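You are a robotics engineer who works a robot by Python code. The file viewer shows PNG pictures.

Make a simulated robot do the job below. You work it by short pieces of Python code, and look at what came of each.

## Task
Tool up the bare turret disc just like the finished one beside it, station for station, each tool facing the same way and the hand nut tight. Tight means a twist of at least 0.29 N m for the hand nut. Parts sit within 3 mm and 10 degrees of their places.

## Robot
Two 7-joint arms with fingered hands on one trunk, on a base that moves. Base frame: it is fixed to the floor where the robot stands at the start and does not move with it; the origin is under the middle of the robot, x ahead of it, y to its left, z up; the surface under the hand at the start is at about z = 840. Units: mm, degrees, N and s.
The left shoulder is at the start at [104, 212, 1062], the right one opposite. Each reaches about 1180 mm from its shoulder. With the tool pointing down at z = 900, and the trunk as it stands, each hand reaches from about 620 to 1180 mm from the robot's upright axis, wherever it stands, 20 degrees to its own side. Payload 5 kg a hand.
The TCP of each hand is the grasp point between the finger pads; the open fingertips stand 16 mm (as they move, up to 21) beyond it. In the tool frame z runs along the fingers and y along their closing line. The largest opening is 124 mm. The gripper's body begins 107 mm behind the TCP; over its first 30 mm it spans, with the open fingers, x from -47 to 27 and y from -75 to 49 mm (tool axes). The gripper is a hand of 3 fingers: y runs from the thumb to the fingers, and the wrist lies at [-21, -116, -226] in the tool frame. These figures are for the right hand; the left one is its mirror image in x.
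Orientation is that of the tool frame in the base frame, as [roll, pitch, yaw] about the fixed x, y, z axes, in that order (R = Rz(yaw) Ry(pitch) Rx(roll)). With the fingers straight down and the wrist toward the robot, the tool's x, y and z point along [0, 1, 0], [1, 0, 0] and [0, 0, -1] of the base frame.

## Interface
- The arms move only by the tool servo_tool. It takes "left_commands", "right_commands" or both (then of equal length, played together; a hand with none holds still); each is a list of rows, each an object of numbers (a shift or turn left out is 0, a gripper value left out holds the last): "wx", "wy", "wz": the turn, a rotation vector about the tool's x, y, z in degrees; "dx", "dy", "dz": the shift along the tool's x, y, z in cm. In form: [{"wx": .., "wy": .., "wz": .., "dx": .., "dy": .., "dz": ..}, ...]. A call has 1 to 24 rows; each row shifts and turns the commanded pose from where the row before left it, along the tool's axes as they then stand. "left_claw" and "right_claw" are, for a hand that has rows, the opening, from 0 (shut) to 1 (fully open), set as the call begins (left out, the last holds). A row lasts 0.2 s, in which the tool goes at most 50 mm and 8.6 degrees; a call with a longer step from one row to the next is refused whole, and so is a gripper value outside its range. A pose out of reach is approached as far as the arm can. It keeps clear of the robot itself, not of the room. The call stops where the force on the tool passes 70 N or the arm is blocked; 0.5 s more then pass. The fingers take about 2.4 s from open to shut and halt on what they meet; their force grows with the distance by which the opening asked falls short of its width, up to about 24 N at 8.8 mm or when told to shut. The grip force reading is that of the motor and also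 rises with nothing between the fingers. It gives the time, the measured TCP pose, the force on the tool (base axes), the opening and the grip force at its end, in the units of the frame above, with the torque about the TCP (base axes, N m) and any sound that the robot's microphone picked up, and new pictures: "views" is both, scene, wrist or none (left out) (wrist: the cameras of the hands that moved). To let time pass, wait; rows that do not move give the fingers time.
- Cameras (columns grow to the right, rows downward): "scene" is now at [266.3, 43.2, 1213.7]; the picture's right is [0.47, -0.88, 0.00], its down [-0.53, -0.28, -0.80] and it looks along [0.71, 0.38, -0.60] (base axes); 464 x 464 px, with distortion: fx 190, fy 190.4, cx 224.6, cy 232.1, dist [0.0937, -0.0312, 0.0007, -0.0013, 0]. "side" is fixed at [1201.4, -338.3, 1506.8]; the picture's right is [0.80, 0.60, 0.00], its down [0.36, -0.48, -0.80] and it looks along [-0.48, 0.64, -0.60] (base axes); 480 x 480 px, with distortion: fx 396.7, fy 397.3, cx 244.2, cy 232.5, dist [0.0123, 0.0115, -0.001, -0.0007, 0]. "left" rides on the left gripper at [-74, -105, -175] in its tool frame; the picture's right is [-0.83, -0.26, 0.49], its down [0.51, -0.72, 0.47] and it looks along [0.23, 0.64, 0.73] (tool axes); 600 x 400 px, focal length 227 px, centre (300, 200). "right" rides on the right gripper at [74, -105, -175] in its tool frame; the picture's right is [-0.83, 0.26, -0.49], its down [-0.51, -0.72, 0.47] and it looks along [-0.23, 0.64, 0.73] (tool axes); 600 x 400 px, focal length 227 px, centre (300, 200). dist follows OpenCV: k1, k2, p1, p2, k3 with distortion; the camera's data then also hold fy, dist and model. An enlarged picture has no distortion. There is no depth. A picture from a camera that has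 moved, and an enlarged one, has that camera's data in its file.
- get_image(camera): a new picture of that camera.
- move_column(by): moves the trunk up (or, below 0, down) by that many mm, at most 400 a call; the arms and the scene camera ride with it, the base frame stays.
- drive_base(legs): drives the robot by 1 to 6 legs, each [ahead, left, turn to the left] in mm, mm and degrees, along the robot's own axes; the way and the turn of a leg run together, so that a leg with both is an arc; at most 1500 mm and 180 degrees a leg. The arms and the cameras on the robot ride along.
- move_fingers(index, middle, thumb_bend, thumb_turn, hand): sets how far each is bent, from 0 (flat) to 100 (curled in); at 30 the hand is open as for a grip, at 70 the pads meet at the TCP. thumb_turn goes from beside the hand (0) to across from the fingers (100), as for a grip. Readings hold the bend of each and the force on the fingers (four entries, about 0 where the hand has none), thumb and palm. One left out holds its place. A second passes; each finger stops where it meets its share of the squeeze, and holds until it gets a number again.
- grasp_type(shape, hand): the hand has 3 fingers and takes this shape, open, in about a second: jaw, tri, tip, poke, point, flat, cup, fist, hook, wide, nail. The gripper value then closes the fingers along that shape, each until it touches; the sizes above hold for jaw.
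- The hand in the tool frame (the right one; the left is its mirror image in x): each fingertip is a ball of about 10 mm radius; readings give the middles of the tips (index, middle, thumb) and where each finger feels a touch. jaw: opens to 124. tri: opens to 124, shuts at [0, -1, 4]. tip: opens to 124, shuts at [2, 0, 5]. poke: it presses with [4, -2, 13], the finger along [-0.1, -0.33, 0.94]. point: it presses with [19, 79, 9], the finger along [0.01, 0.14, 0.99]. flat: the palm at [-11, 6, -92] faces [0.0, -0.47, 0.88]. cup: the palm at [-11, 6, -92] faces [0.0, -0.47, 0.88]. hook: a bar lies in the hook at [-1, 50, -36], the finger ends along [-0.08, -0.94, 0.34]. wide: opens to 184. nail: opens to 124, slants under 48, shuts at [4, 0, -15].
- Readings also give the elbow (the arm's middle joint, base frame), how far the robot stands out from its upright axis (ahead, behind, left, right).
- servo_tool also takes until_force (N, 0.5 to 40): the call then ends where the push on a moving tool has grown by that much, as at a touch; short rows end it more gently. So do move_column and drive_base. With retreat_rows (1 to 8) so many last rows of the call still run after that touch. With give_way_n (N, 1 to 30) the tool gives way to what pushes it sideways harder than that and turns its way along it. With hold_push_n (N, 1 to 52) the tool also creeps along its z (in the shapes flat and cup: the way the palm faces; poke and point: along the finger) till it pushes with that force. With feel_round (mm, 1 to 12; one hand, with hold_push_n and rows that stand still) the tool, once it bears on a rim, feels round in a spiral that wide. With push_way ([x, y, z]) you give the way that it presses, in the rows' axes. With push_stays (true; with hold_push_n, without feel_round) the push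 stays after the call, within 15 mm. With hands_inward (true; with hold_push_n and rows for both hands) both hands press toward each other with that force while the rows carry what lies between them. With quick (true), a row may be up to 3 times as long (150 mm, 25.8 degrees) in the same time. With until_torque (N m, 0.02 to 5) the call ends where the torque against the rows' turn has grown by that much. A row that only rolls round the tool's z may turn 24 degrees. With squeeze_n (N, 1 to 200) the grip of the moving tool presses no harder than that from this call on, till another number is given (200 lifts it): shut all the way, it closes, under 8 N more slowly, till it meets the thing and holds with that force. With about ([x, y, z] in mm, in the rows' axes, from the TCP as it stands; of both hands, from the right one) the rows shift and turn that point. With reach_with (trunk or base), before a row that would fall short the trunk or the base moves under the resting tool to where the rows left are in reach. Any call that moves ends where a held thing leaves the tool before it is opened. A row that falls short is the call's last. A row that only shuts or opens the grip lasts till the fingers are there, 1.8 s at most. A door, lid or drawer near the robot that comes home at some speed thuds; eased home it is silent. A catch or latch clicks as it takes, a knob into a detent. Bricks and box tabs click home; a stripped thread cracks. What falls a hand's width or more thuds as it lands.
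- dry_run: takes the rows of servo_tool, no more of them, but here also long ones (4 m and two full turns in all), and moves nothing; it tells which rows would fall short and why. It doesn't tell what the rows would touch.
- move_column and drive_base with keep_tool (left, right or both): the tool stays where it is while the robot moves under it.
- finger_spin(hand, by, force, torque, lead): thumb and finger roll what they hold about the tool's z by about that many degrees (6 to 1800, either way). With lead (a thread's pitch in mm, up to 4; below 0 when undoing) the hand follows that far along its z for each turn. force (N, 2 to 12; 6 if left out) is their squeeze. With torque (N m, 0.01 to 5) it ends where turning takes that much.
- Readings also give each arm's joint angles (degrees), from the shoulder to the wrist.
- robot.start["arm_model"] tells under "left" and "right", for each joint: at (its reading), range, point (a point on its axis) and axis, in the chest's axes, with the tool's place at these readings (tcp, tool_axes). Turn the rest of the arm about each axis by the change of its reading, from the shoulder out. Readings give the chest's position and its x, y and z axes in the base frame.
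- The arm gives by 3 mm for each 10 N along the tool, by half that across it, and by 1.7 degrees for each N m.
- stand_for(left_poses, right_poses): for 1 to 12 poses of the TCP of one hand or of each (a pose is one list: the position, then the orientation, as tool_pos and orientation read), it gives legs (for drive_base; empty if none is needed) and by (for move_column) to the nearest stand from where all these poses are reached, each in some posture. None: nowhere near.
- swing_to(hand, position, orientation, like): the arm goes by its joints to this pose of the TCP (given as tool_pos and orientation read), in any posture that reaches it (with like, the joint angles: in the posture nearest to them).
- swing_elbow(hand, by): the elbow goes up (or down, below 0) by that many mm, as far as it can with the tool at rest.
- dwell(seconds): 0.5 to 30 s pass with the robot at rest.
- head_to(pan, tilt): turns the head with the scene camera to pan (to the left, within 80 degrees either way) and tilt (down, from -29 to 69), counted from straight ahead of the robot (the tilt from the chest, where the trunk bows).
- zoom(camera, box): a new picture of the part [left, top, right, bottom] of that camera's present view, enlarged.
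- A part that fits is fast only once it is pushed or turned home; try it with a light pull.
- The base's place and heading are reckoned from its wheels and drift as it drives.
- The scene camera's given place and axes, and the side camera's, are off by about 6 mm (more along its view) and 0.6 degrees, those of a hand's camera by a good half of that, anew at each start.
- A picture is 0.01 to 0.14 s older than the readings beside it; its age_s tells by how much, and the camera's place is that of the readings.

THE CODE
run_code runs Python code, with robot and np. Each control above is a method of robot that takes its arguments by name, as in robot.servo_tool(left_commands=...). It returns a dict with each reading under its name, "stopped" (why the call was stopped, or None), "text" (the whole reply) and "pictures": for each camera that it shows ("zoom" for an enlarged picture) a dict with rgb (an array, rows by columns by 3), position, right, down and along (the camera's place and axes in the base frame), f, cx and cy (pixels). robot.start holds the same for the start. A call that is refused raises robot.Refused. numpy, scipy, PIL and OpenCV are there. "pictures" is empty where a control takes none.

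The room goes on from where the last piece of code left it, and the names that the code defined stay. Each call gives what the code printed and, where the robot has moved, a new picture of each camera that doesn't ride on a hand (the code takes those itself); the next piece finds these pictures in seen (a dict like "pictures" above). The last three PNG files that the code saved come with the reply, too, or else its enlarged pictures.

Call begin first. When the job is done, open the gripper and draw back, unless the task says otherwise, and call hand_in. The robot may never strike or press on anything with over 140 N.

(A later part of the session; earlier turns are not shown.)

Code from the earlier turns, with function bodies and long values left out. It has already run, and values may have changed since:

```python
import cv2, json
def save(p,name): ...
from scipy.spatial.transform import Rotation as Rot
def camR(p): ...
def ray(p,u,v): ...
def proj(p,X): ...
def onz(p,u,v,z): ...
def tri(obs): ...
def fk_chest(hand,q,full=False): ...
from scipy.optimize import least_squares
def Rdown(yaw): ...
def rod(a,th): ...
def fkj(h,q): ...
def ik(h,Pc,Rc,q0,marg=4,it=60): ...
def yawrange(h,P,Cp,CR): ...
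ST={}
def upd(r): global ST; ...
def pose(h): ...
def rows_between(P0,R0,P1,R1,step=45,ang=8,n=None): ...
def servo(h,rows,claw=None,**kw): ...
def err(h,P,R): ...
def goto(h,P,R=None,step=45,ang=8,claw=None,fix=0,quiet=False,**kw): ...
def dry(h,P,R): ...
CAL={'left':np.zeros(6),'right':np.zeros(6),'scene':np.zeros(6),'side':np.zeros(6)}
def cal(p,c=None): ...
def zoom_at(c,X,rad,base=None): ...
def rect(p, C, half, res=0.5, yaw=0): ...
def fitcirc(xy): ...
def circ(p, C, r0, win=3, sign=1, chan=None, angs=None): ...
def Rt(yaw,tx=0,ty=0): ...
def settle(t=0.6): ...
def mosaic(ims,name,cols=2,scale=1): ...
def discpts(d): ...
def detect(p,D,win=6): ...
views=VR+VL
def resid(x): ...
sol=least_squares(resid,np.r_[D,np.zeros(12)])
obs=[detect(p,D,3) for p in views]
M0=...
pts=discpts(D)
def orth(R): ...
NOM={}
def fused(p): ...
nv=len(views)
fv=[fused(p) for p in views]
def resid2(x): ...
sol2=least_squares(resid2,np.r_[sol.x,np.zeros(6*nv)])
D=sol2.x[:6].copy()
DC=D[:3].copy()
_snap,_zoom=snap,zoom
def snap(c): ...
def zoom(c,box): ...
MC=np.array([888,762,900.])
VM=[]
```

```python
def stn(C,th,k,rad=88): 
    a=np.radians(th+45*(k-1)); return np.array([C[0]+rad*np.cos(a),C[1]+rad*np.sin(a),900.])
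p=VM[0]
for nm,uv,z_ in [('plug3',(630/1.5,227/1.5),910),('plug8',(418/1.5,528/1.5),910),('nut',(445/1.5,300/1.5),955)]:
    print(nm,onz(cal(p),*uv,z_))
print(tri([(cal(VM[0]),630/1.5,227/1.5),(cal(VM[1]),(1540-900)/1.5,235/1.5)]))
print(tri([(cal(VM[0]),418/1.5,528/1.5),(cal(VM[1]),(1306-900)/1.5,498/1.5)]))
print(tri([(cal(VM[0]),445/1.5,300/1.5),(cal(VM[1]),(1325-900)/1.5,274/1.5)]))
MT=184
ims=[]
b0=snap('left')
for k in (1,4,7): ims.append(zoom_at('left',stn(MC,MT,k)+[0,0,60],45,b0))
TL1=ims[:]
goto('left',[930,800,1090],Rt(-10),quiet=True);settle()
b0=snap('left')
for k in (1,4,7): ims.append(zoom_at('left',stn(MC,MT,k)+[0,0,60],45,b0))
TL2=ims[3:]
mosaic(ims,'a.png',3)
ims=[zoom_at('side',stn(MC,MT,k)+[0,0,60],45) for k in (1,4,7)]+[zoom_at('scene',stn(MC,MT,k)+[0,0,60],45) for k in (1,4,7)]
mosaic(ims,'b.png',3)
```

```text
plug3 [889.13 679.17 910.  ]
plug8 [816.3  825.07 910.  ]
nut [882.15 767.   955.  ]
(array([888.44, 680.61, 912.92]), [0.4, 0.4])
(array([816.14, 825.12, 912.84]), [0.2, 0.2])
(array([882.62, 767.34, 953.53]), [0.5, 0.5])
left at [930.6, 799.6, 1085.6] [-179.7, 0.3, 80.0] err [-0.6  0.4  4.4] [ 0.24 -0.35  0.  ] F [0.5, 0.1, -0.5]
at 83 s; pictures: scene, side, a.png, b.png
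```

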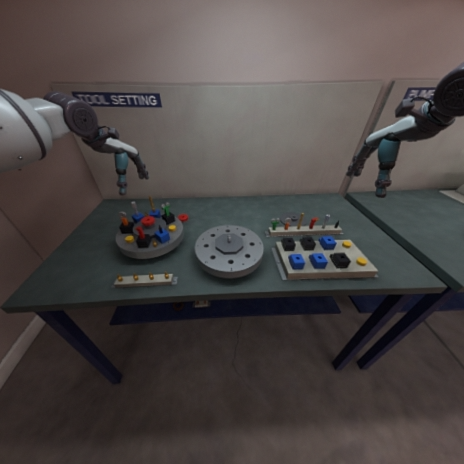

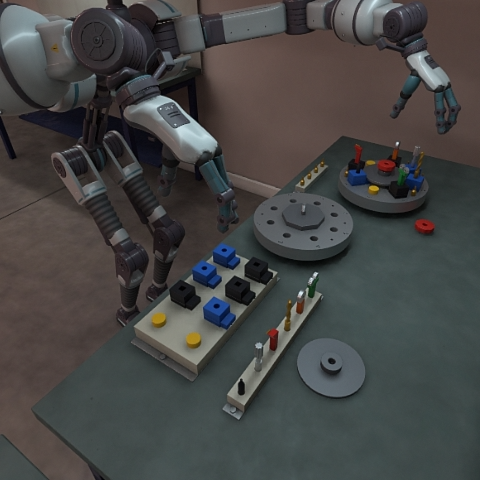

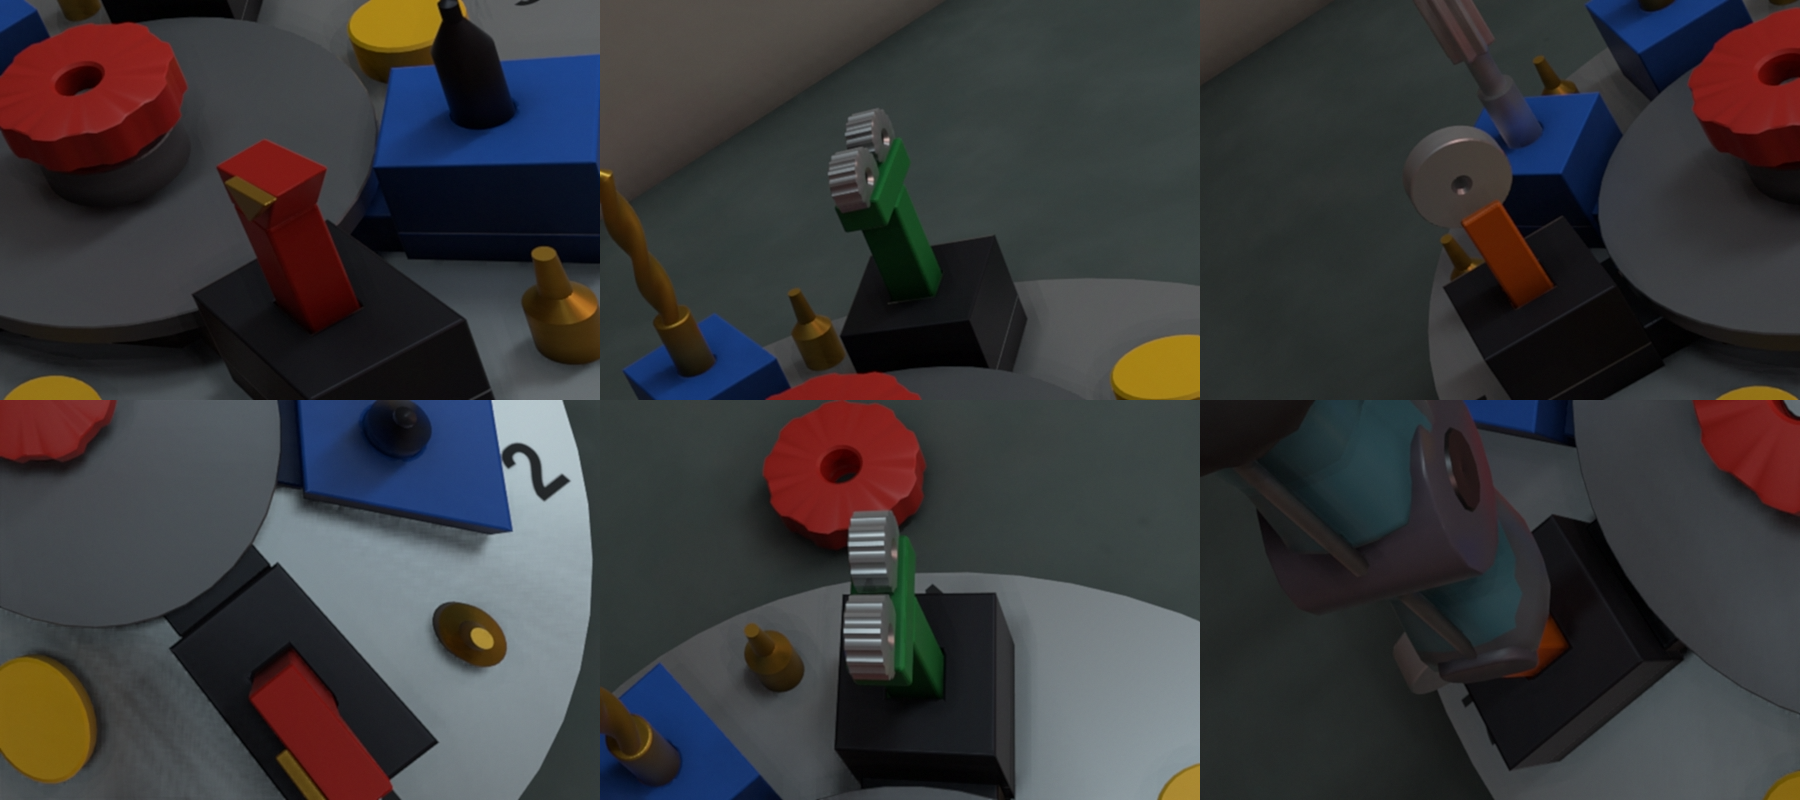

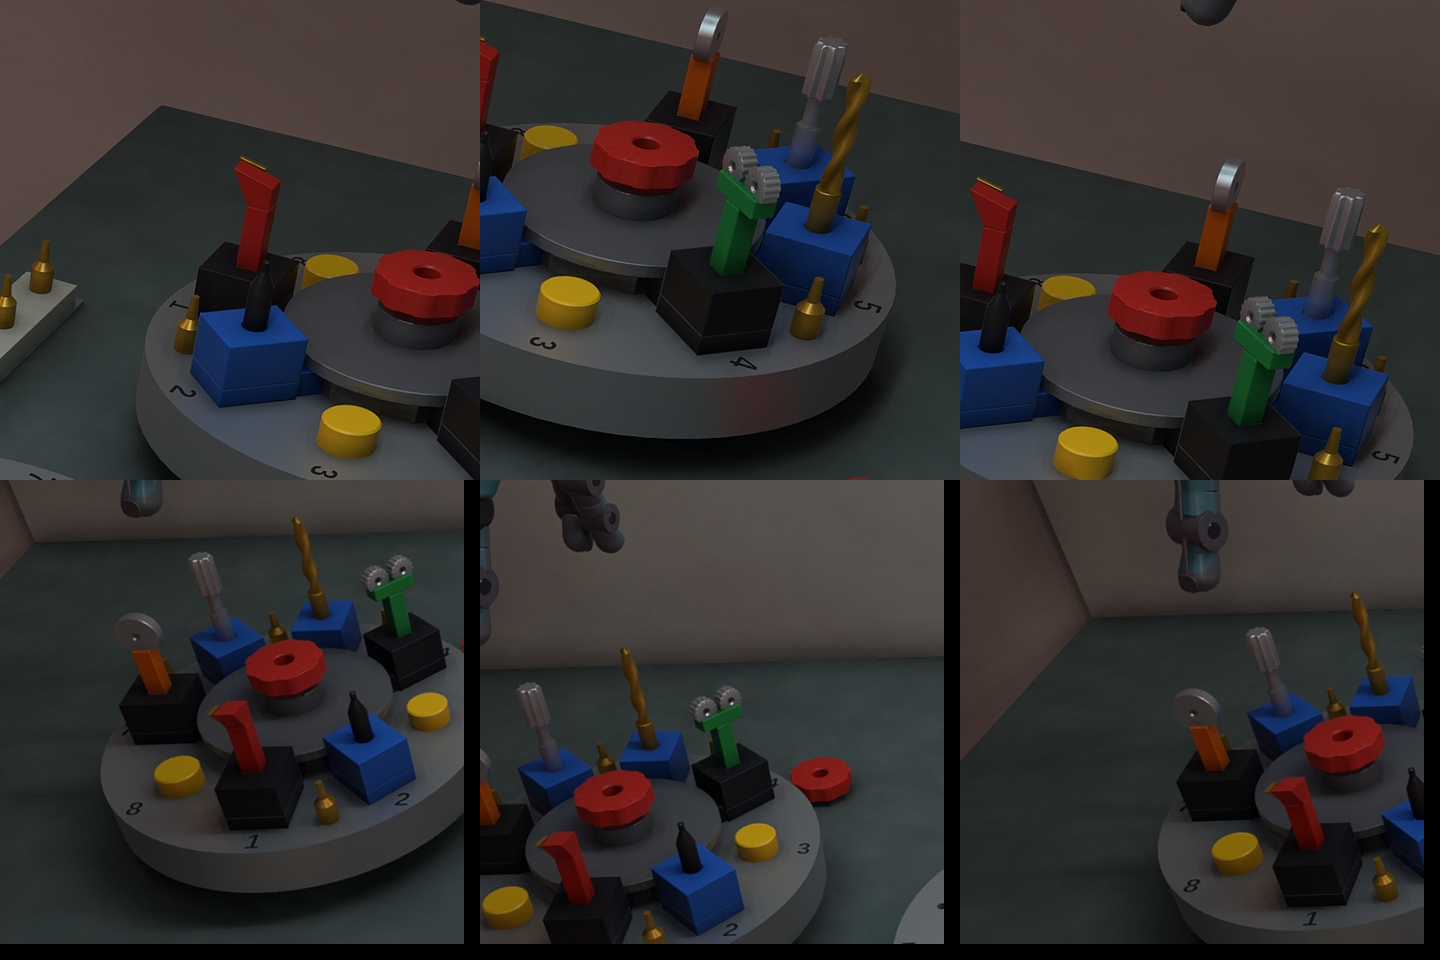

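```python
goto('left',[780,820,1150],Rt(0),quiet=True)
VT=[];VK=[]
for P,R in [([860,30,1090],Rt(0)),([930,0,1080],Rt(0)),([830,-50,1060],Rt(-40))]:
    t=dry('right',P,R)
    if not t.startswith('every'): print('skip',P,t);continue
    goto('right',P,R,quiet=True);settle()
    b0=snap('right')
    VT.append([b0,zoom_at('right',[760,120,890],150,b0),zoom_at('right',[950,110,900],130,b0)])
mosaic([i for v in VT for i in v],'a.png',3)
```

```text
left at [778.9, 821.8, 1152.6] [179.7, 0.0, 89.8] err [ 1.1 -1.8 -2.6] [0.  0.3 0.2] F [-0.1, 0.7, -1.1]
at 92 s; pictures: scene, side, a.png
```

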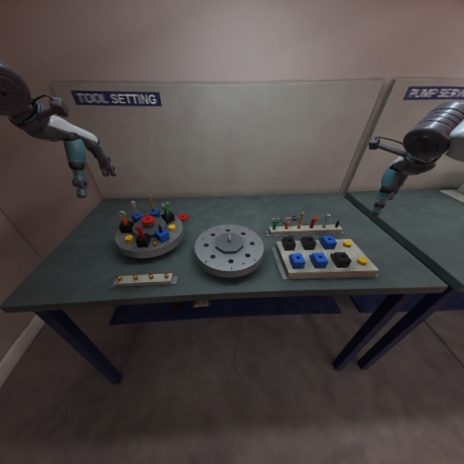

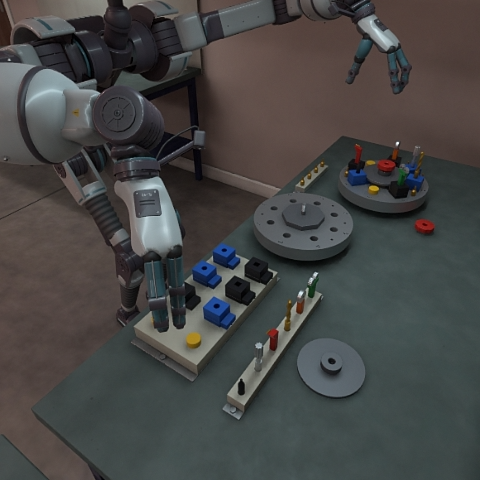

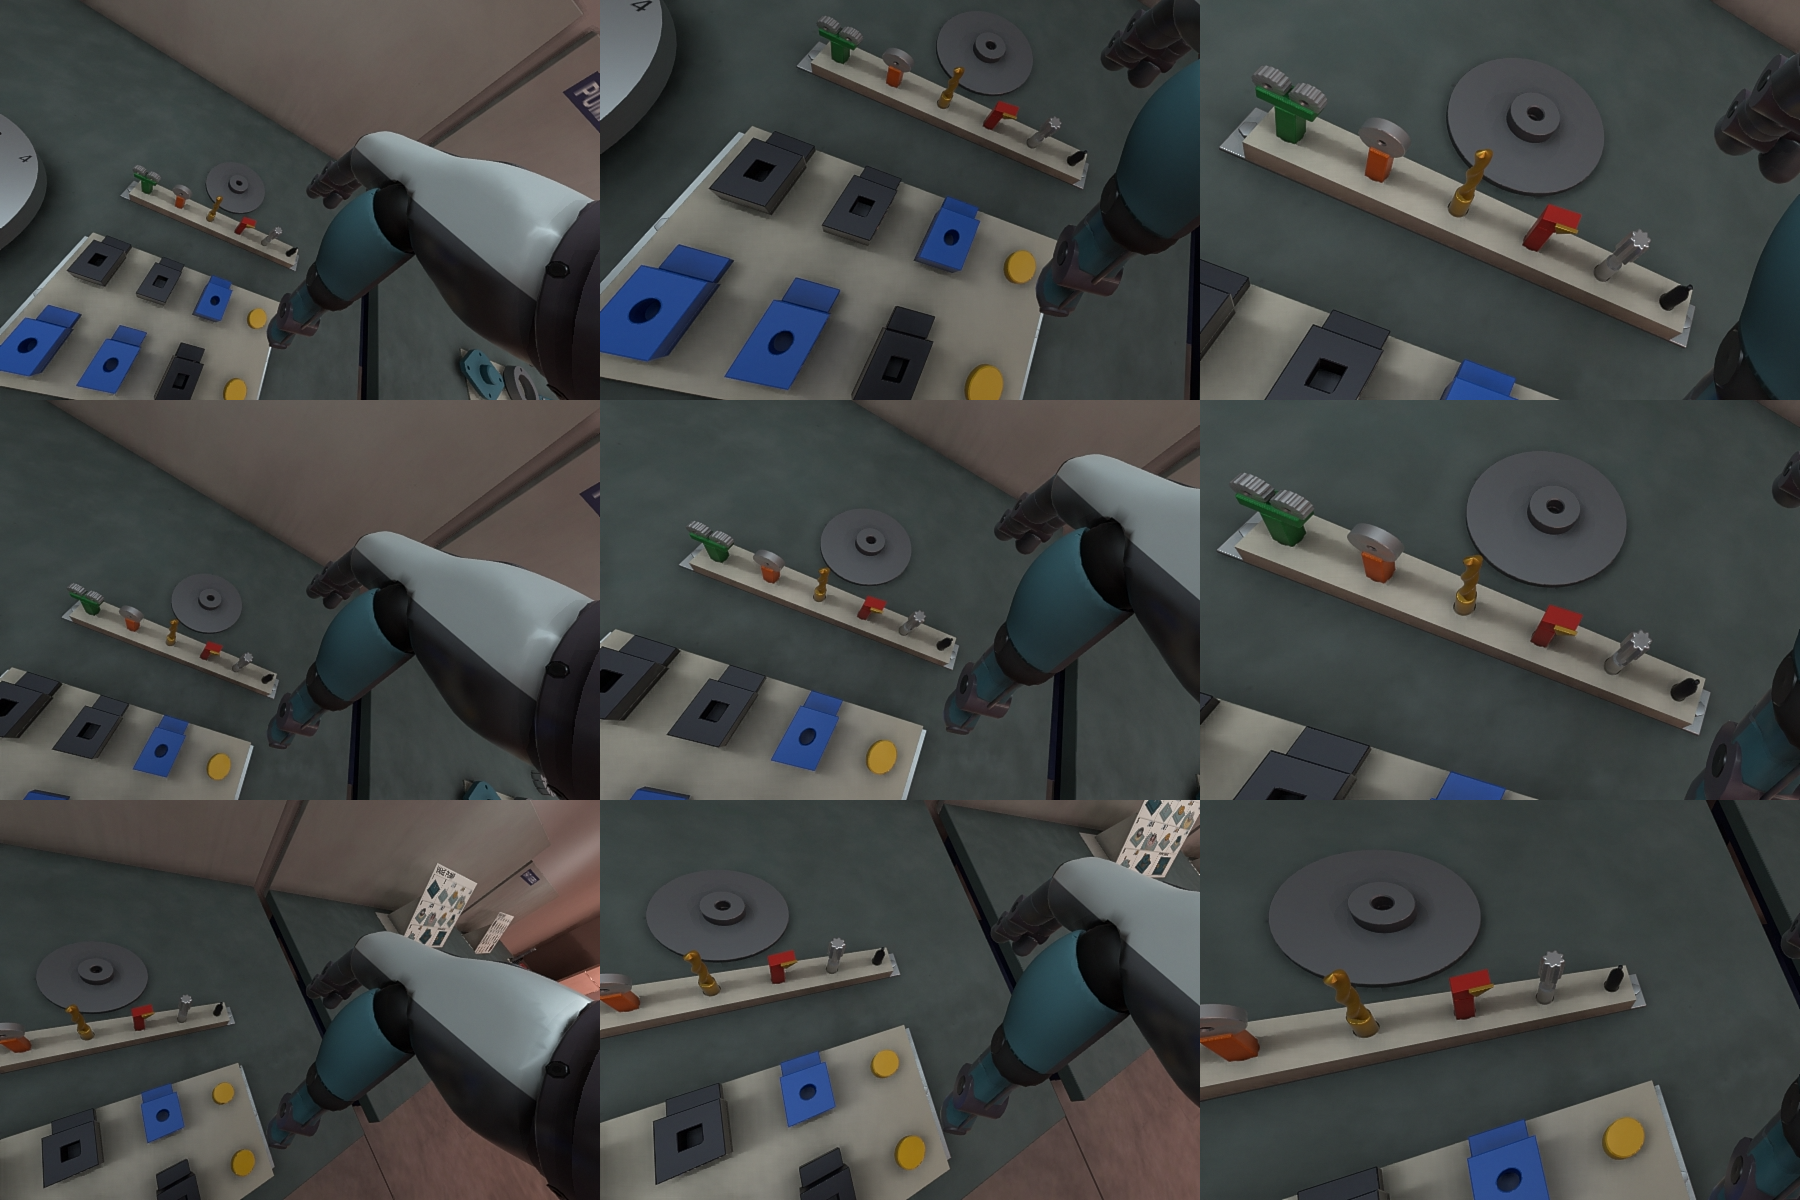

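```python
A_,B_,C_=[cal(v[1]) for v in VT]
print('blue far',tri([(A_,351,237),(B_,208,336),(C_,208,291)]))
print('plug far',tri([(A_,421,266),(B_,282,356),(C_,286,262)]))
print('black mid',tri([(A_,261,206),(B_,114,311),(C_,90,339)]))
A2,B2,C2=[cal(v[2]) for v in VT]
print('plate hole',tri([(A2,335,113),(B2,356,106),(C2,182,102)]))
print('reamer top',tri([(A2,440,239),(B2,440,240),(C2,353,160)]))
print('drill tip',tri([(A2,285,153),(B2,273,161),(C2,134,174)]))
print('punch tip',tri([(A2,490,285),(B2,497,281),(C2,419,167)]))
print('rack corner',tri([(A2,484,335),(B2,496,320),(C2,433,191)]))
print('tray corner',tri([(B_,325,327),(C_,304,225)]))
def grid(img,C,half,res,step=20):
    img=img.copy();n=img.shape[0]
    for x in range(int(np.ceil((C[0]-half)/step)*step),int(C[0]+half),step):
        v=int(round((C[0]-x)/res+(n-1)/2)); cv2.line(img,(0,v),(8,v),(255,255,0),1); cv2.putText(img,str(x),(9,v+4),0,0.35,(255,255,0),1)
    for y in range(int(np.ceil((C[1]-half)/step)*step),int(C[1]+half),step):
        u=int(round((C[1]-y)/res+(n-1)/2)); cv2.line(img,(u,0),(u,8),(255,255,0),1); cv2.putText(img,str(y),(u-10,20),0,0.35,(255,255,0),1)
    return img
Cc=[770,110,908]
mosaic([grid(rect(v[1],Cc,170,0.5),Cc,170,0.5) for v in VT[:2]],'a.png',2)
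```

```text
blue far (array([822.41,  62.09, 905.  ]), [0.5, 0.8, 0.5])
plug far (array([827.57, -13.13, 883.57]), [0.4, 0.2, 0.2])
black mid (array([816.44, 137.74, 906.72]), [0.9, 0.9, 1.1])
plate hole (array([1057.2 ,  121.97,  855.  ]), [0.4, 0.8, 0.4])
reamer top (array([954.88,  21.4 , 932.5 ]), [0.6, 0.4, 0.9])
drill tip (array([946.39, 130.21, 948.65]), [0.5, 1.0, 0.8])
punch tip (array([957.85, -32.14, 905.3 ]), [0.8, 0.9, 1.2])
rack corner (array([948.71, -56.45, 858.31]), [3.9, 1.3, 4.9])
tray corner (array([866.99, -52.64, 858.13]), [1.6, 1.6])
at 92 s; pictures: a.png
```

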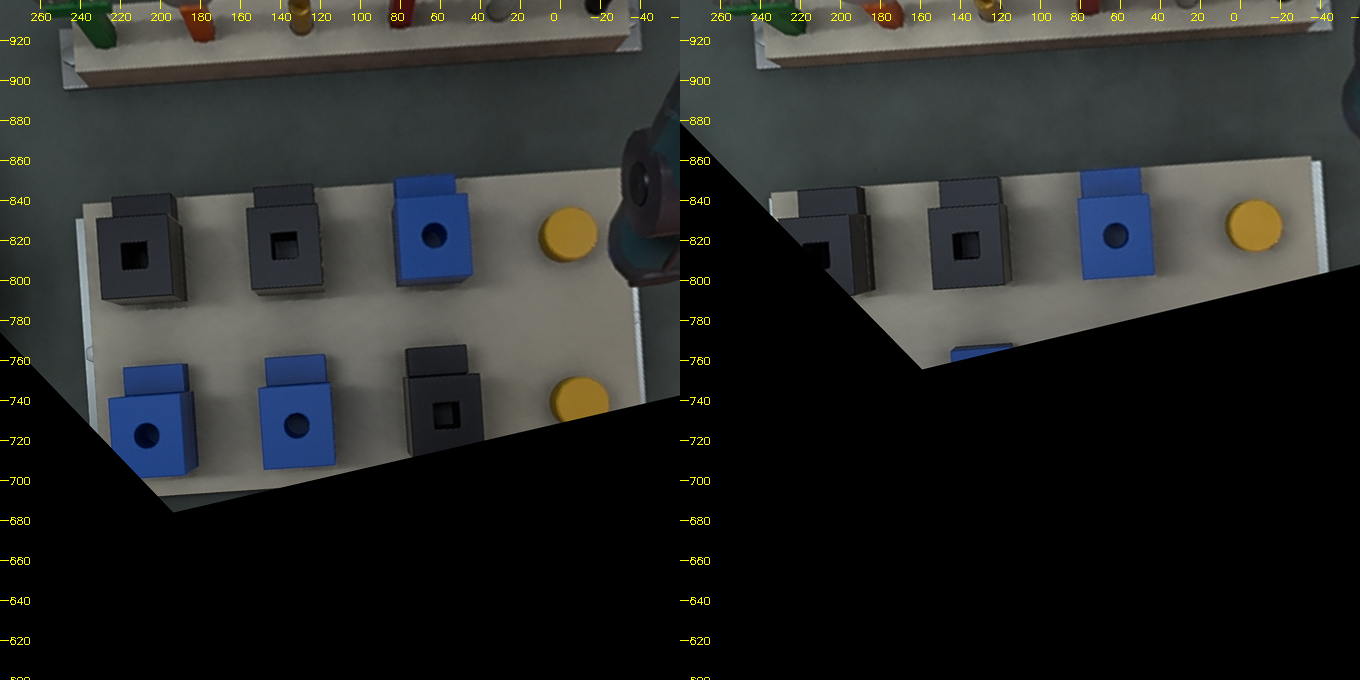

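```python
goto('right',[800,180,1090],Rt(0),quiet=True)
def claw(h,v,**kw):
    return servo(h,[dict(dx=0)],claw=v,**kw)
FT={}
ims=[]
for shp in ('jaw','tri','tip','nail'):
    r=upd(robot.grasp_type(shape=shp,hand='right'))
    print(shp)
    for v in (0.5,0.35,0.2,0.1,0.0):
        r=claw('right',v)
        print('  ',v,r['right_opening'],r['right_fingertips'],r['right_bend'],r['right_gripper_force'])
        FT[shp,v]=r['right_fingertips']
        if v==0.2: ims.append(zoom('right',[180,150,420,310]));ims.append(zoom_at('side',pose('right')[0]+[0,0,30],70))
mosaic(ims,'a.png',4,0.75)
```

```text
jaw
   0.5 61.4 [[8.4, 40.8, 5.4], [-15.0, 40.8, 4.9], [-0.5, -40.9, 4.9]] [50.0, 50.0, 50.0, 100.0] 0.2
   0.35 44.5 [[7.6, 30.6, 4.9], [-15.7, 31.4, 4.6], [0.3, -33.0, 4.4]] [56.0, 56.0, 56.0, 100.0] 0.1
   0.2 25.3 [[7.9, 20.6, 5.4], [-15.8, 22.2, 5.4], [0.2, -22.8, 2.4]] [63.0, 62.0, 62.0, 100.0] 0.0
   0.1 11.2 [[8.1, 15.5, 4.8], [-15.0, 15.7, 4.6], [0.1, -17.2, 3.6]] [65.0, 65.0, 66.0, 100.0] 0.0
   0.0 0.0 [[9.3, 5.9, 4.9], [-15.3, 2.9, 2.9], [-0.3, -5.0, 3.5]] [70.0, 72.0, 70.0, 100.0] 23.9
tri
   0.5 62.0 [[13.6, 40.2, 4.4], [-12.1, 40.9, 5.2], [-0.8, -41.9, 4.4]] [50.0, 50.0, 51.0, 100.0] 0.1
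   0.35 42.6 [[12.1, 30.4, 5.1], [-11.3, 30.9, 4.7], [-0.3, -33.0, 4.3]] [56.0, 56.0, 57.0, 100.0] 0.1
   0.2 24.7 [[12.3, 19.1, 3.7], [-11.6, 19.1, 3.0], [0.9, -15.8, 1.8]] [64.0, 65.0, 63.0, 100.0] 0.1
   0.1 13.5 [[11.7, 15.0, 4.5], [-12.3, 15.0, 4.8], [0.5, -13.9, 3.1]] [67.0, 67.0, 65.0, 100.0] 0.0
   0.0 0.0 [[12.1, 4.6, 5.8], [-11.3, 5.4, 4.6], [0.1, -4.7, 1.9]] [71.0, 71.0, 70.0, 100.0] 24.3
tip
   0.5 62.3 [[0.1, 40.6, 4.6], [-13.7, -5.0, -57.3], [0.4, -42.3, 2.9]] [49.0, 93.0, 50.0, 100.0] 0.0
   0.35 43.1 [[1.0, 30.9, 5.0], [-13.7, -5.0, -57.3], [-0.7, -33.0, 4.4]] [55.0, 93.0, 56.0, 100.0] 0.0
   0.2 23.8 [[3.5, 15.8, 4.2], [-12.9, -4.0, -59.4], [0.9, -19.0, 1.8]] [66.0, 94.0, 62.0, 100.0] 0.0
   0.1 10.2 [[2.7, 13.6, 4.9], [-13.1, -4.3, -56.8], [0.0, -15.0, 2.8]] [67.0, 93.0, 67.0, 100.0] 0.0
   0.0 0.1 [[4.1, 5.6, 4.7], [-12.7, -3.9, -59.7], [0.1, -9.2, 3.8]] [68.0, 94.0, 70.0, 100.0] 24.0
nail
   0.5 63.2 [[1.0, 39.7, -2.5], [-12.8, -4.0, -57.1], [0.0, -40.5, -4.0]] [53.0, 93.0, 47.0, 100.0] 0.0
   0.35 44.3 [[3.0, 31.5, -15.0], [-12.8, -4.0, -57.1], [2.7, -32.7, -17.0]] [67.0, 93.0, 46.0, 100.0] 0.1
   0.2 24.6 [[4.6, 21.7, -14.2], [-12.8, -4.0, -57.1], [3.2, -23.4, -18.0]] [72.0, 93.0, 50.0, 100.0] 0.0
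   0.1 12.5 [[5.1, 16.9, -13.9], [-12.8, -4.0, -57.1], [3.0, -16.4, -17.6]] [73.0, 93.0, 50.0, 100.0] 0.0
   0.0 0.0 [[5.9, 6.7, -15.1], [-12.8, -4.0, -57.1], [3.3, -9.3, -15.7]] [75.0, 93.0, 55.0, 100.0] 21.0
at 126 s; pictures: scene, side, a.png
```

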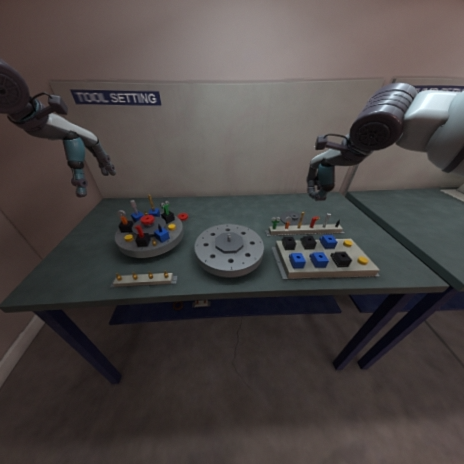

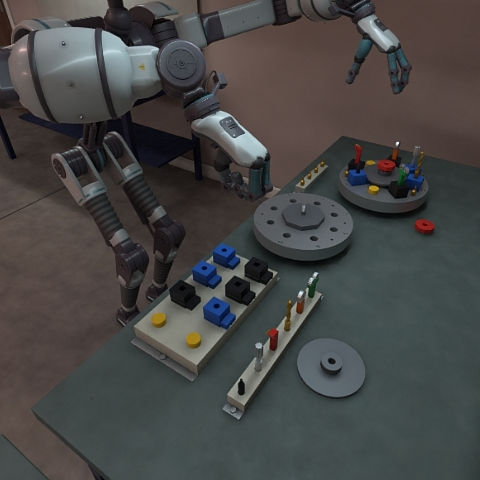

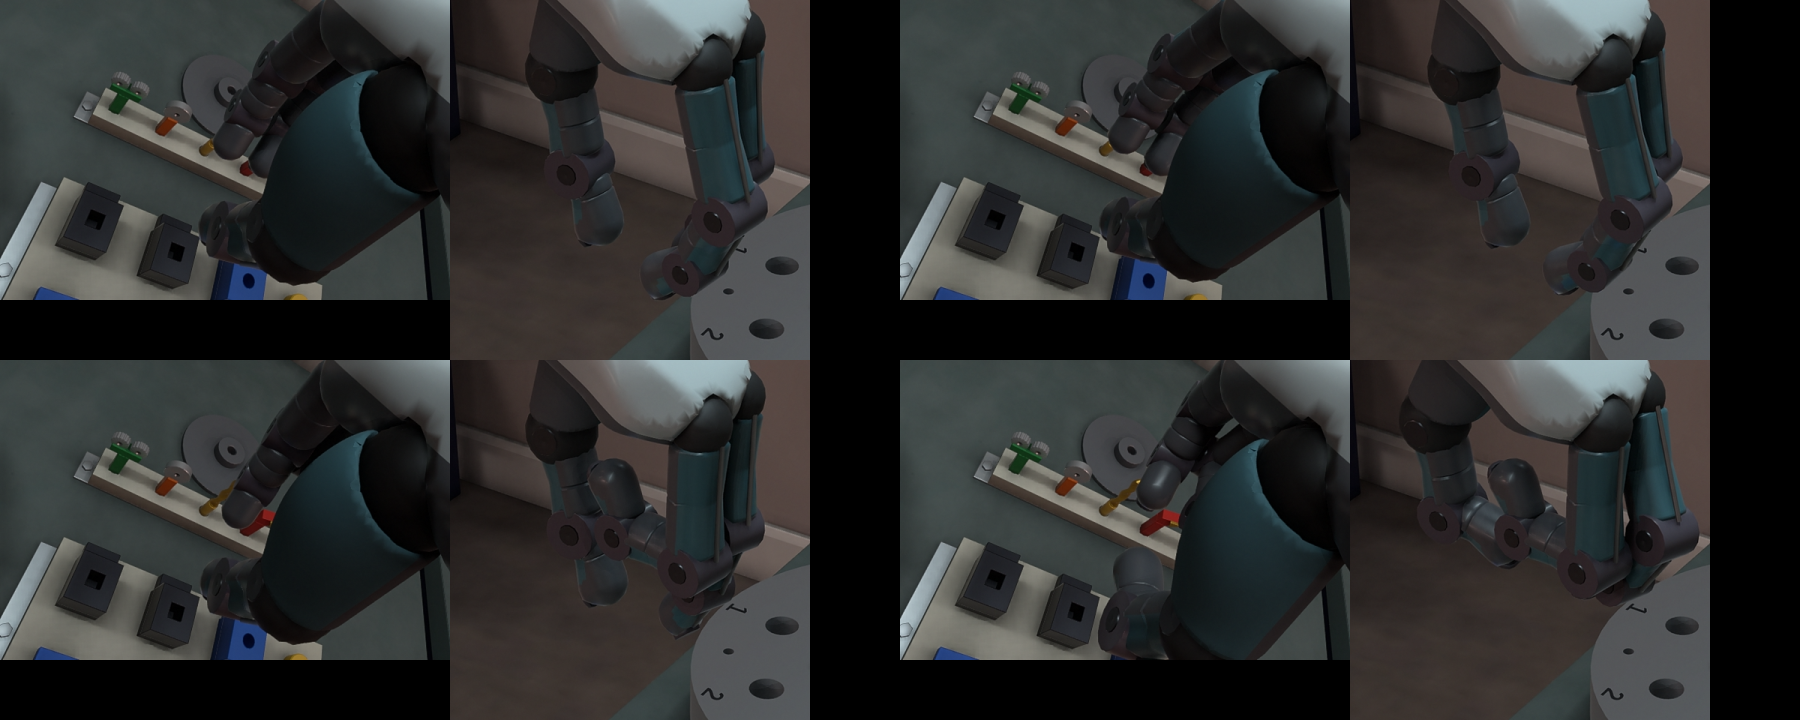

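```python
r=upd(robot.grasp_type(shape='tri',hand='right'))
goto('right',[800,0,1060],Rt(0),quiet=True);settle()
b0=snap('right');VT.append([b0,zoom_at('right',[760,110,890],150,b0),zoom_at('right',[950,110,900],130,b0)])
def circ_multi(ps,C,r0,win=2.5,sign=1,chan=None,zfix=None,verbose=False):
    C=np.array(C,float)
    for it in range(3):
        ob=[];rs=[]
        for p in ps:
            c=circ(p,C,r0,win,sign,chan)
            if c is not None and c[2]<0.35 and c[3]>0.5 and abs(c[1]-r0)<1.2: ob.append((cal(p),*proj(cal(p),c[0])[0]));rs.append(c[1])
        if len(ob)==0: return None
        if len(ob)>1 and zfix is None: C,e=tri(ob)
        else:
            Xs=np.array([onz(*o,C[2] if zfix is None else zfix) for o in ob]);C=Xs.mean(0);e=np.linalg.norm(Xs-C,axis=1).round(1).tolist()
    return C,np.round(np.mean(rs),2),e
ps=[v[1] for v in VT]
for nm,C in dict(b1=(722,207,905),b2=(727.5,132,905),b3=(822.4,62,905)).items():
    print(nm,circ_multi(ps,C,6.3,chan=(0,0,1)))
for nm,C in dict(p1=(827.5,-13,883.5),p2=(738,-19,883.5)).items():
    print(nm,circ_multi(ps,C,14,sign=-1,chan=(0.5,0.5,-1)))
print('hole r',[circ_multi(views,discpts(D)[k],10.1)[:2] for k in (1,3,5)],circ_multi(views,discpts(D)[1.5],3.1,2)[:2])
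print('stud',circ_multi(views,[796,441.5,941],5,2,sign=-1))
sd=zoom_at('side',DC,150);save(sd,'a.png')
sc=zoom_at('scene',DC,150);save(sc,'b.png')
print(proj(cal(sd),[discpts(D)[k] for k in range(1,9)]));print(proj(cal(sc),[discpts(D)[k] for k in range(1,9)]))
```

```text
b1 (array([722.51, 205.66, 910.73]), np.float64(6.29), [0.3, 0.3])
b2 (array([727.5 , 131.17, 911.54]), np.float64(6.31), [0.2, 0.2])
b3 (array([821.87,  62.82, 910.35]), np.float64(6.34), [0.3, 0.8, 0.4, 0.3])
p1 (array([826.92, -11.46, 889.12]), np.float64(13.9), [0.1, 0.5, 0.4, 0.2])
p2 (array([737.63, -16.7 , 891.38]), np.float64(13.77), [0.0, 0.0])
hole r [(array([708.2 , 435.4 , 899.22]), np.float64(10.04)), (array([802.15, 353.54, 899.12]), np.float64(10.0)), (array([884.05, 447.47, 899.15]), np.float64(9.98))] (array([698.5 , 392.74, 898.99]), np.float64(3.1))
stud (array([796.12, 441.46, 945.09]), np.float64(5.0), [0.9, 0.7, 0.7, 0.5, 0.4, 0.4, 1.1, 1.3, 0.8, 0.4, 1.8, 0.1, 1.8, 0.5, 0.4, 0.9, 0.5])
[[117.93 196.96]
 [103.38 256.46]
 [172.17 311.43]
 [287.29 324.54]
 [371.37 285.85]
 [372.99 223.54]
 [300.69 175.7 ]
 [198.54 165.41]]
[[241.87 330.95]
 [341.88 295.72]
 [367.68 227.25]
 [316.11 170.39]
 [223.94 151.41]
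 [135.52 176.88]
 [ 94.82 237.73]
 [134.78 304.27]]
at 135 s; pictures: scene, side, a.png, b.png
```

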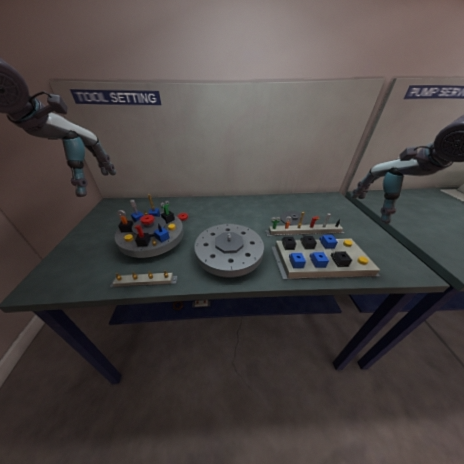

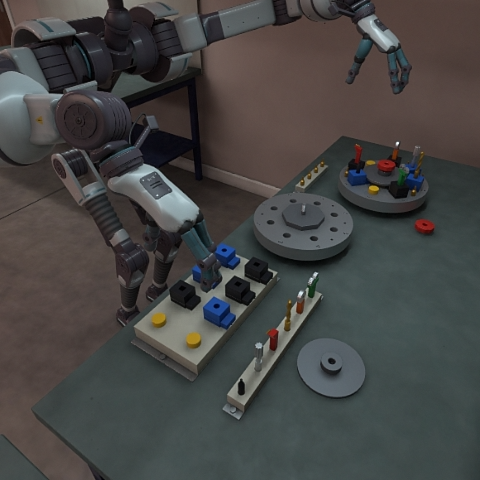

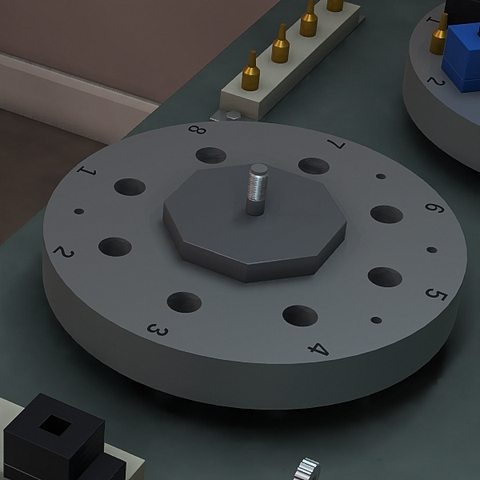

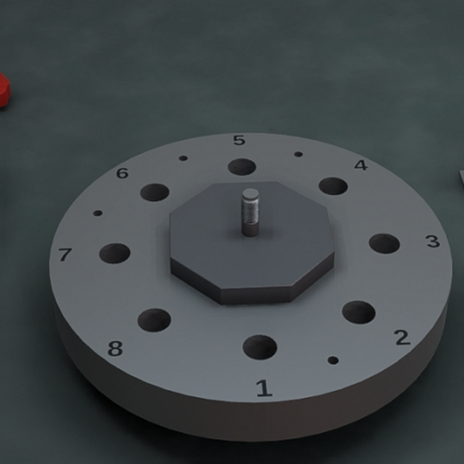

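```python
def pnp(p,o,pts,c0,sig=(6,0.6)):
    ks=list(o)
    def f(c):
        q=cal(p,c); return np.r_[((proj(q,[pts[k] for k in ks])-np.array([o[k] for k in ks]))/0.1).ravel(),(c-c0)[:3]/sig[0],(c-c0)[3:]/sig[1]]
    so=least_squares(f,c0); return so.x,np.sqrt(np.mean(so.fun[:-6]**2))*0.1
pts=discpts(D)
o=dict(zip(range(1,9),[(129,187),(115,247),(184,302),(300,316),(385,277),(387,214),(314,166),(211,156)]))
CAL['side'],e=pnp(sd,o,pts,np.zeros(6),(0.6,0.06));print(CAL['side'],e)
o=detect(sd,D,3);print(len(o));CAL['side'],e=pnp(sd,o,pts,np.zeros(6));print(CAL['side'],e)
o=dict(zip(range(1,9),[(260,347),(359,312),(385,243),(333,186),(242,167),(154,192),(114,253),(154,320)]))
CAL['scene'],e=pnp(sc,o,pts,np.zeros(6),(0.6,0.06));print(CAL['scene'],e)
o=detect(sc,D,3);print(len(o));CAL['scene'],e=pnp(sc,o,pts,np.zeros(6));print(CAL['scene'],e)
print('stud',circ_multi([sd,sc]+views[:4],[796,441.5,945],5,2,sign=-1))
sdT=zoom_at('side',[780,100,890],130);scT=zoom_at('scene',[780,100,890],160)
for extra in ([sdT],[scT]):
  for nm,C in dict(b1=(722,206,909),b2=(727.5,131.5,909),b3=(822,62.5,909)).items():
    print(nm,circ_multi(ps+extra,C,6.3,3.5,chan=(0,0,1)))
  for nm,C in dict(p1=(827,-12,887),p2=(738,-17,887)).items():
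    print(nm,circ_multi(ps+extra,C,14,3.5,sign=-1,chan=(0.5,0.5,-1)))
def mark(p,Xs,col=(0,255,0),sc_=1):
    im=p['rgb'].astype(np.uint8).copy()
    if sc_!=1: im=cv2.resize(im,None,fx=sc_,fy=sc_,interpolation=cv2.INTER_CUBIC)
    for u,v in proj(cal(p),Xs):
        u=(u+0.5)*sc_-0.5;v=(v+0.5)*sc_-0.5
        if abs(u)<1e4 and abs(v)<1e4: cv2.drawMarker(im,(int(round(u)),int(round(v))),col,cv2.MARKER_CROSS,7,1)
    return im
Xs=[(722.5,205.7,910.5),(727.5,131.2,910.5),(821.9,62.8,910.5),(826.9,-11.5,889),(737.6,-16.7,889)]
mosaic([mark(sdT,Xs,sc_=1.5),mark(scT,Xs,sc_=1.5)],'a.png')
```

```text
[0.07 1.07 5.61 0.26 0.37 0.1 ] 0.2759010348630229
12
[-1.3  -0.08  5.77  0.35  0.28  0.15] 0.029363358352446398
[-3.41 -5.4  -5.04 -0.39  0.66  0.1 ] 0.23268353559755692
12
[ -1.89 -10.2   -8.81  -0.02   0.77   0.09] 0.03876400240192054
stud (array([795.8 , 441.57, 945.85]), np.float64(4.94), [0.1, 0.1, 0.6, 0.7, 0.7, 0.4])
b1 (array([722.39, 205.93, 909.31]), np.float64(6.31), [0.4, 0.4, 0.4])
b2 (array([727.5 , 131.18, 911.49]), np.float64(6.31), [0.2, 0.2])
b3 (array([822.04,  62.68, 909.04]), np.float64(6.35), [0.2, 0.7, 0.6, 0.6, 0.3])
p1 (array([827.11, -11.9 , 887.69]), np.float64(13.95), [0.0, 0.4, 0.5, 0.5, 0.4])
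p2 (array([737.62, -16.68, 891.42]), np.float64(13.76), [0.0, 0.0])
b1 (array([722.44, 206.26, 908.81]), np.float64(6.28), [0.3, 0.4, 0.2])
b2 (array([727.49, 131.49, 908.84]), np.float64(6.3), [0.3, 0.4, 0.1])
b3 (array([822.07,  62.79, 909.08]), np.float64(6.31), [0.1, 0.8, 0.5, 0.5, 0.2])
p1 (array([827.05, -11.62, 888.35]), np.float64(13.9), [0.1, 0.5, 0.5, 0.3, 0.1])
p2 (array([737.62, -16.68, 891.42]), np.float64(13.76), [0.0, 0.0])
at 138 s; pictures: a.png
```

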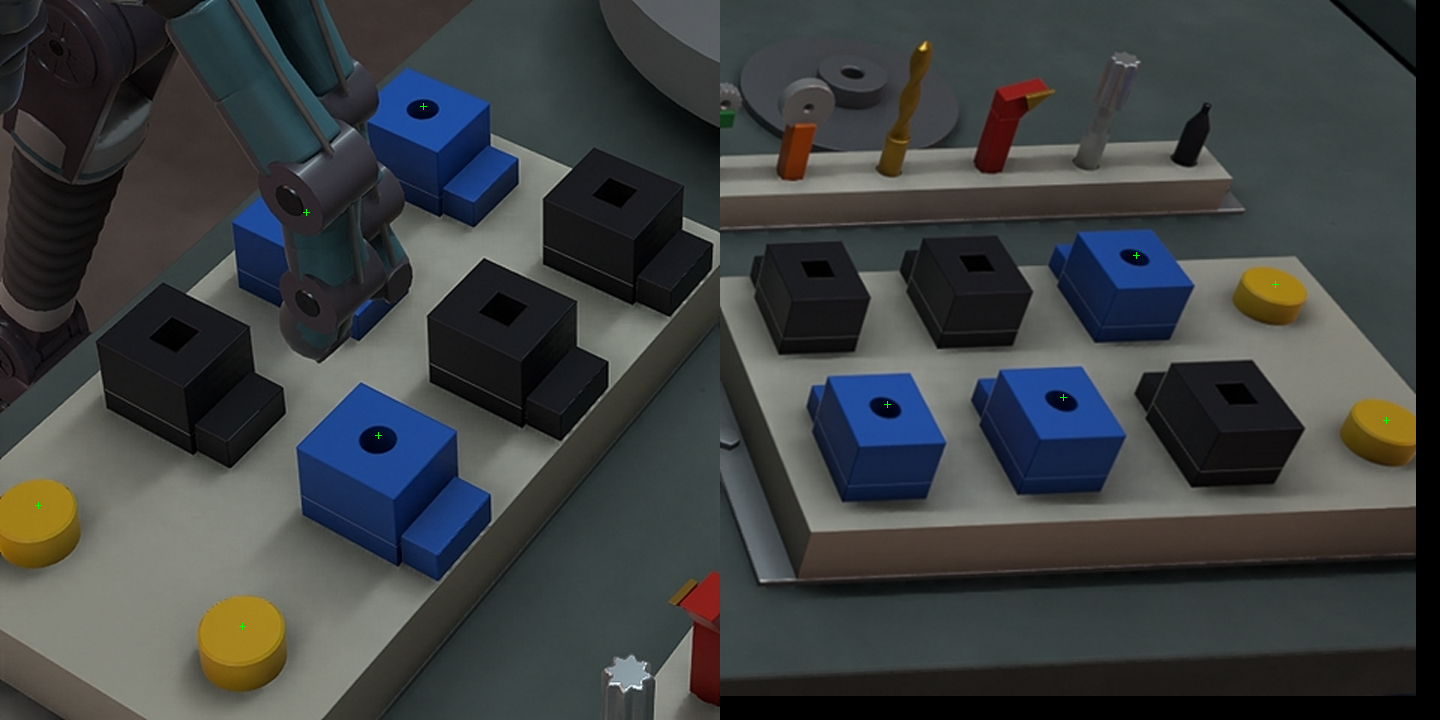

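```python
def fpose(h):
    # tool pose from both readings (tool and hand camera)
    p=snap(h);t,M=NOM[h];R=camR(p).T@M
    return p['position']-R@t,R
def ypr(R): 
    e=Rot.from_matrix(R).as_euler('xyz',degrees=True); return np.array([(e[0]%360)-180,e[1],(e[2]-90+180)%360-180])
PL1=np.array([827.1,-11.9,888.]);PL2=np.array([737.7,-18.0,888.])
R=Rt(4)
goto('right',PL1+[-1.5,0,50],R,claw=0.36)
for i in range(3):
    settle();print(ST['right_tool_pos'],fpose('right')[0],ypr(fpose('right')[1]))
for i in range(4):
    servo('right',[dict(dx=0.1*(-1)**i)]);a=ST['right_tool_pos'];settle();print(a,ST['right_tool_pos'],fpose('right')[0],ypr(fpose('right')[1]),ST['chest position'])
mosaic([zoom_at('right',PL1,60),zoom_at('side',PL1+[0,0,20],60)],'a.png')
```

```text
right at [825.9, -12.5, 937.4] [-179.9, 0.2, 94.0] err [-0.3  0.6  0.6] [ 0.21 -0.09  0.  ] F [-0.2, -0.2, 0.3]
[826.2, -12.6, 937.1] [825.98 -13.63 938.2 ] [0.09 0.33 4.01]
[826.2, -12.6, 937.2] [825.99 -13.63 938.26] [0.09 0.33 4.01]
[826.2, -12.6, 937.2] [825.99 -13.63 938.26] [0.09 0.33 4.01]
[826.6, -12.7, 938.0] [826.6, -12.6, 938.0] [826.12 -11.99 937.73] [0.09 0.26 4.  ] [76.7, 440.2, 1216.5]
[826.6, -12.6, 938.0] [826.6, -12.6, 938.0] [826.12 -11.99 937.73] [0.09 0.26 4.  ] [76.7, 440.2, 1216.5]
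[825.8, -12.1, 936.8] [825.8, -12.0, 936.9] [825.63 -11.4  937.54] [0.09 0.27 4.01] [76.7, 440.2, 1216.5]
[825.8, -12.0, 936.9] [825.8, -12.0, 937.0] [825.64 -11.4  937.64] [0.09 0.27 4.01] [76.7, 440.2, 1216.5]
at 147 s; pictures: scene, side, a.png
```

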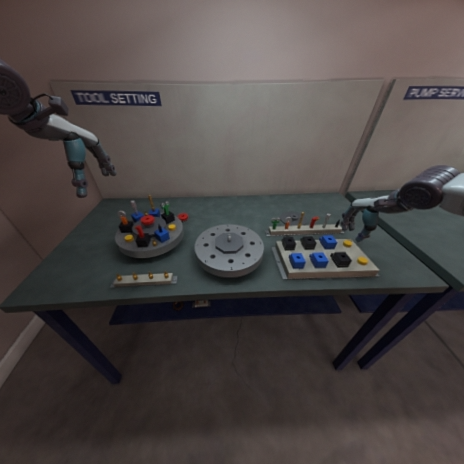

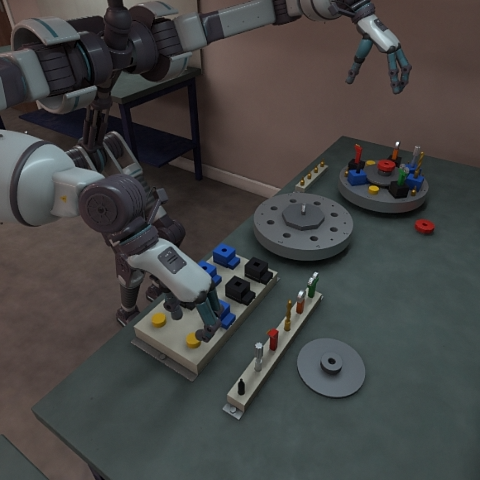

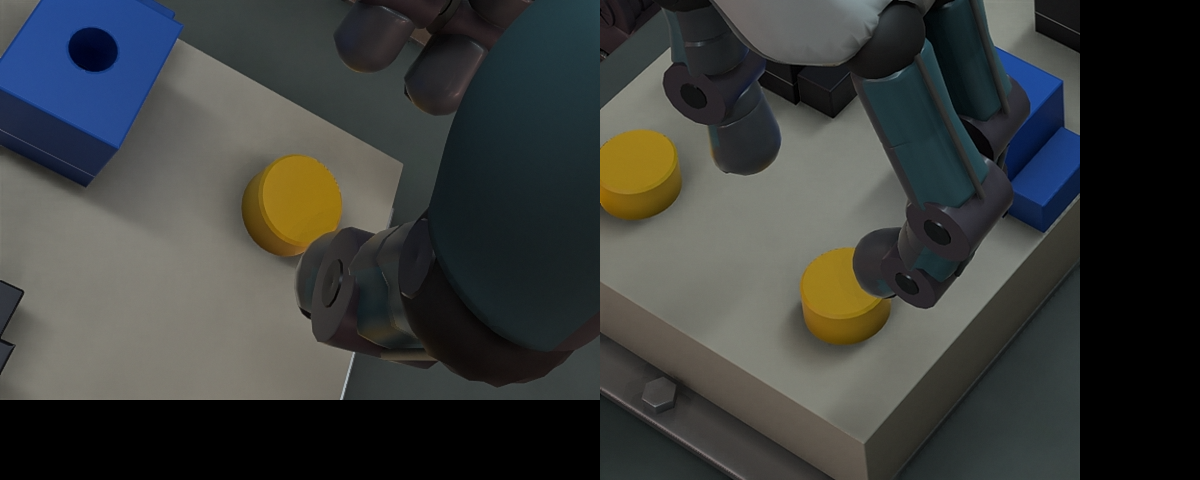

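```python
def brief(h,r=None):
    r=ST if r is None else r
    print(h,r[h+'_tool_pos'],ypr(pose(h)[1]),'F',r[h+'_wrist_force'],'M',r[h+'_moment'],'open',r[h+'_opening'],'gf',r[h+'_gripper_force'],'ff',r[h+'_finger forces'],'tips',r[h+'_fingertips'])
def extra(r):
    known=('time_s','left_','right_','trunk','robot x','stands out','chest','head pan','left joints','right joints')
    for l in r['text'].split('\n'):
        if not l.startswith(known) or 'touch' in l: print('  >',l)
def down(h,d,f=3,step=4,**kw):
    n=int(np.ceil(abs(d)/step));R=pose(h)[1];v=R.T@np.array([0,0,-d/n/10])
    r=servo(h,[dict(dx=float(v[0]),dy=float(v[1]),dz=float(v[2]))]*n,until_force=f,**kw);extra(r);brief(h);return r
def up(h,d,step=8,**kw):
    n=int(np.ceil(abs(d)/step));R=pose(h)[1];v=R.T@np.array([0,0,d/n/10])
    return servo(h,[dict(dx=float(v[0]),dy=float(v[1]),dz=float(v[2]))]*n,**kw)
goto('right',PL1+[-1.5,0,15],Rt(4))
r=down('right',18,3,2)
mosaic([zoom_at('right',PL1,50),zoom_at('side',PL1+[0,0,10],50)],'a.png')
```

```text
right at [826.8, -12.3, 903.9] [179.9, -0.1, 94.0] err [-1.2  0.4 -0.9] [-0.11  0.09  0.  ] F [-0.5, 0.3, -0.3]
STOPPED: stopped in row 9 (right hand): the force on the tool changed by as much as was asked; the commanded pose now lies on the row's line, as far along as the tool got
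  > stopped in row 9 (right hand): the force on the tool changed by as much as was asked; the commanded pose now lies on the row's line, as far along as the tool got
right [825.9, -11.1, 891.6] [ 0.  -0.1  4. ] F [-0.5, 1.1, 0.2] M [-0.01, -0.03, 0.02] open 44.9 gf 0.1 ff [0.0, 0.0, 0.1, 0.1, 0.2, 0.0] tips [[11.6, 32.4, 5.2], [-12.3, 32.3, 5.3], [-0.4, -33.9, 3.0]]
at 150 s; pictures: scene, side, a.png
```

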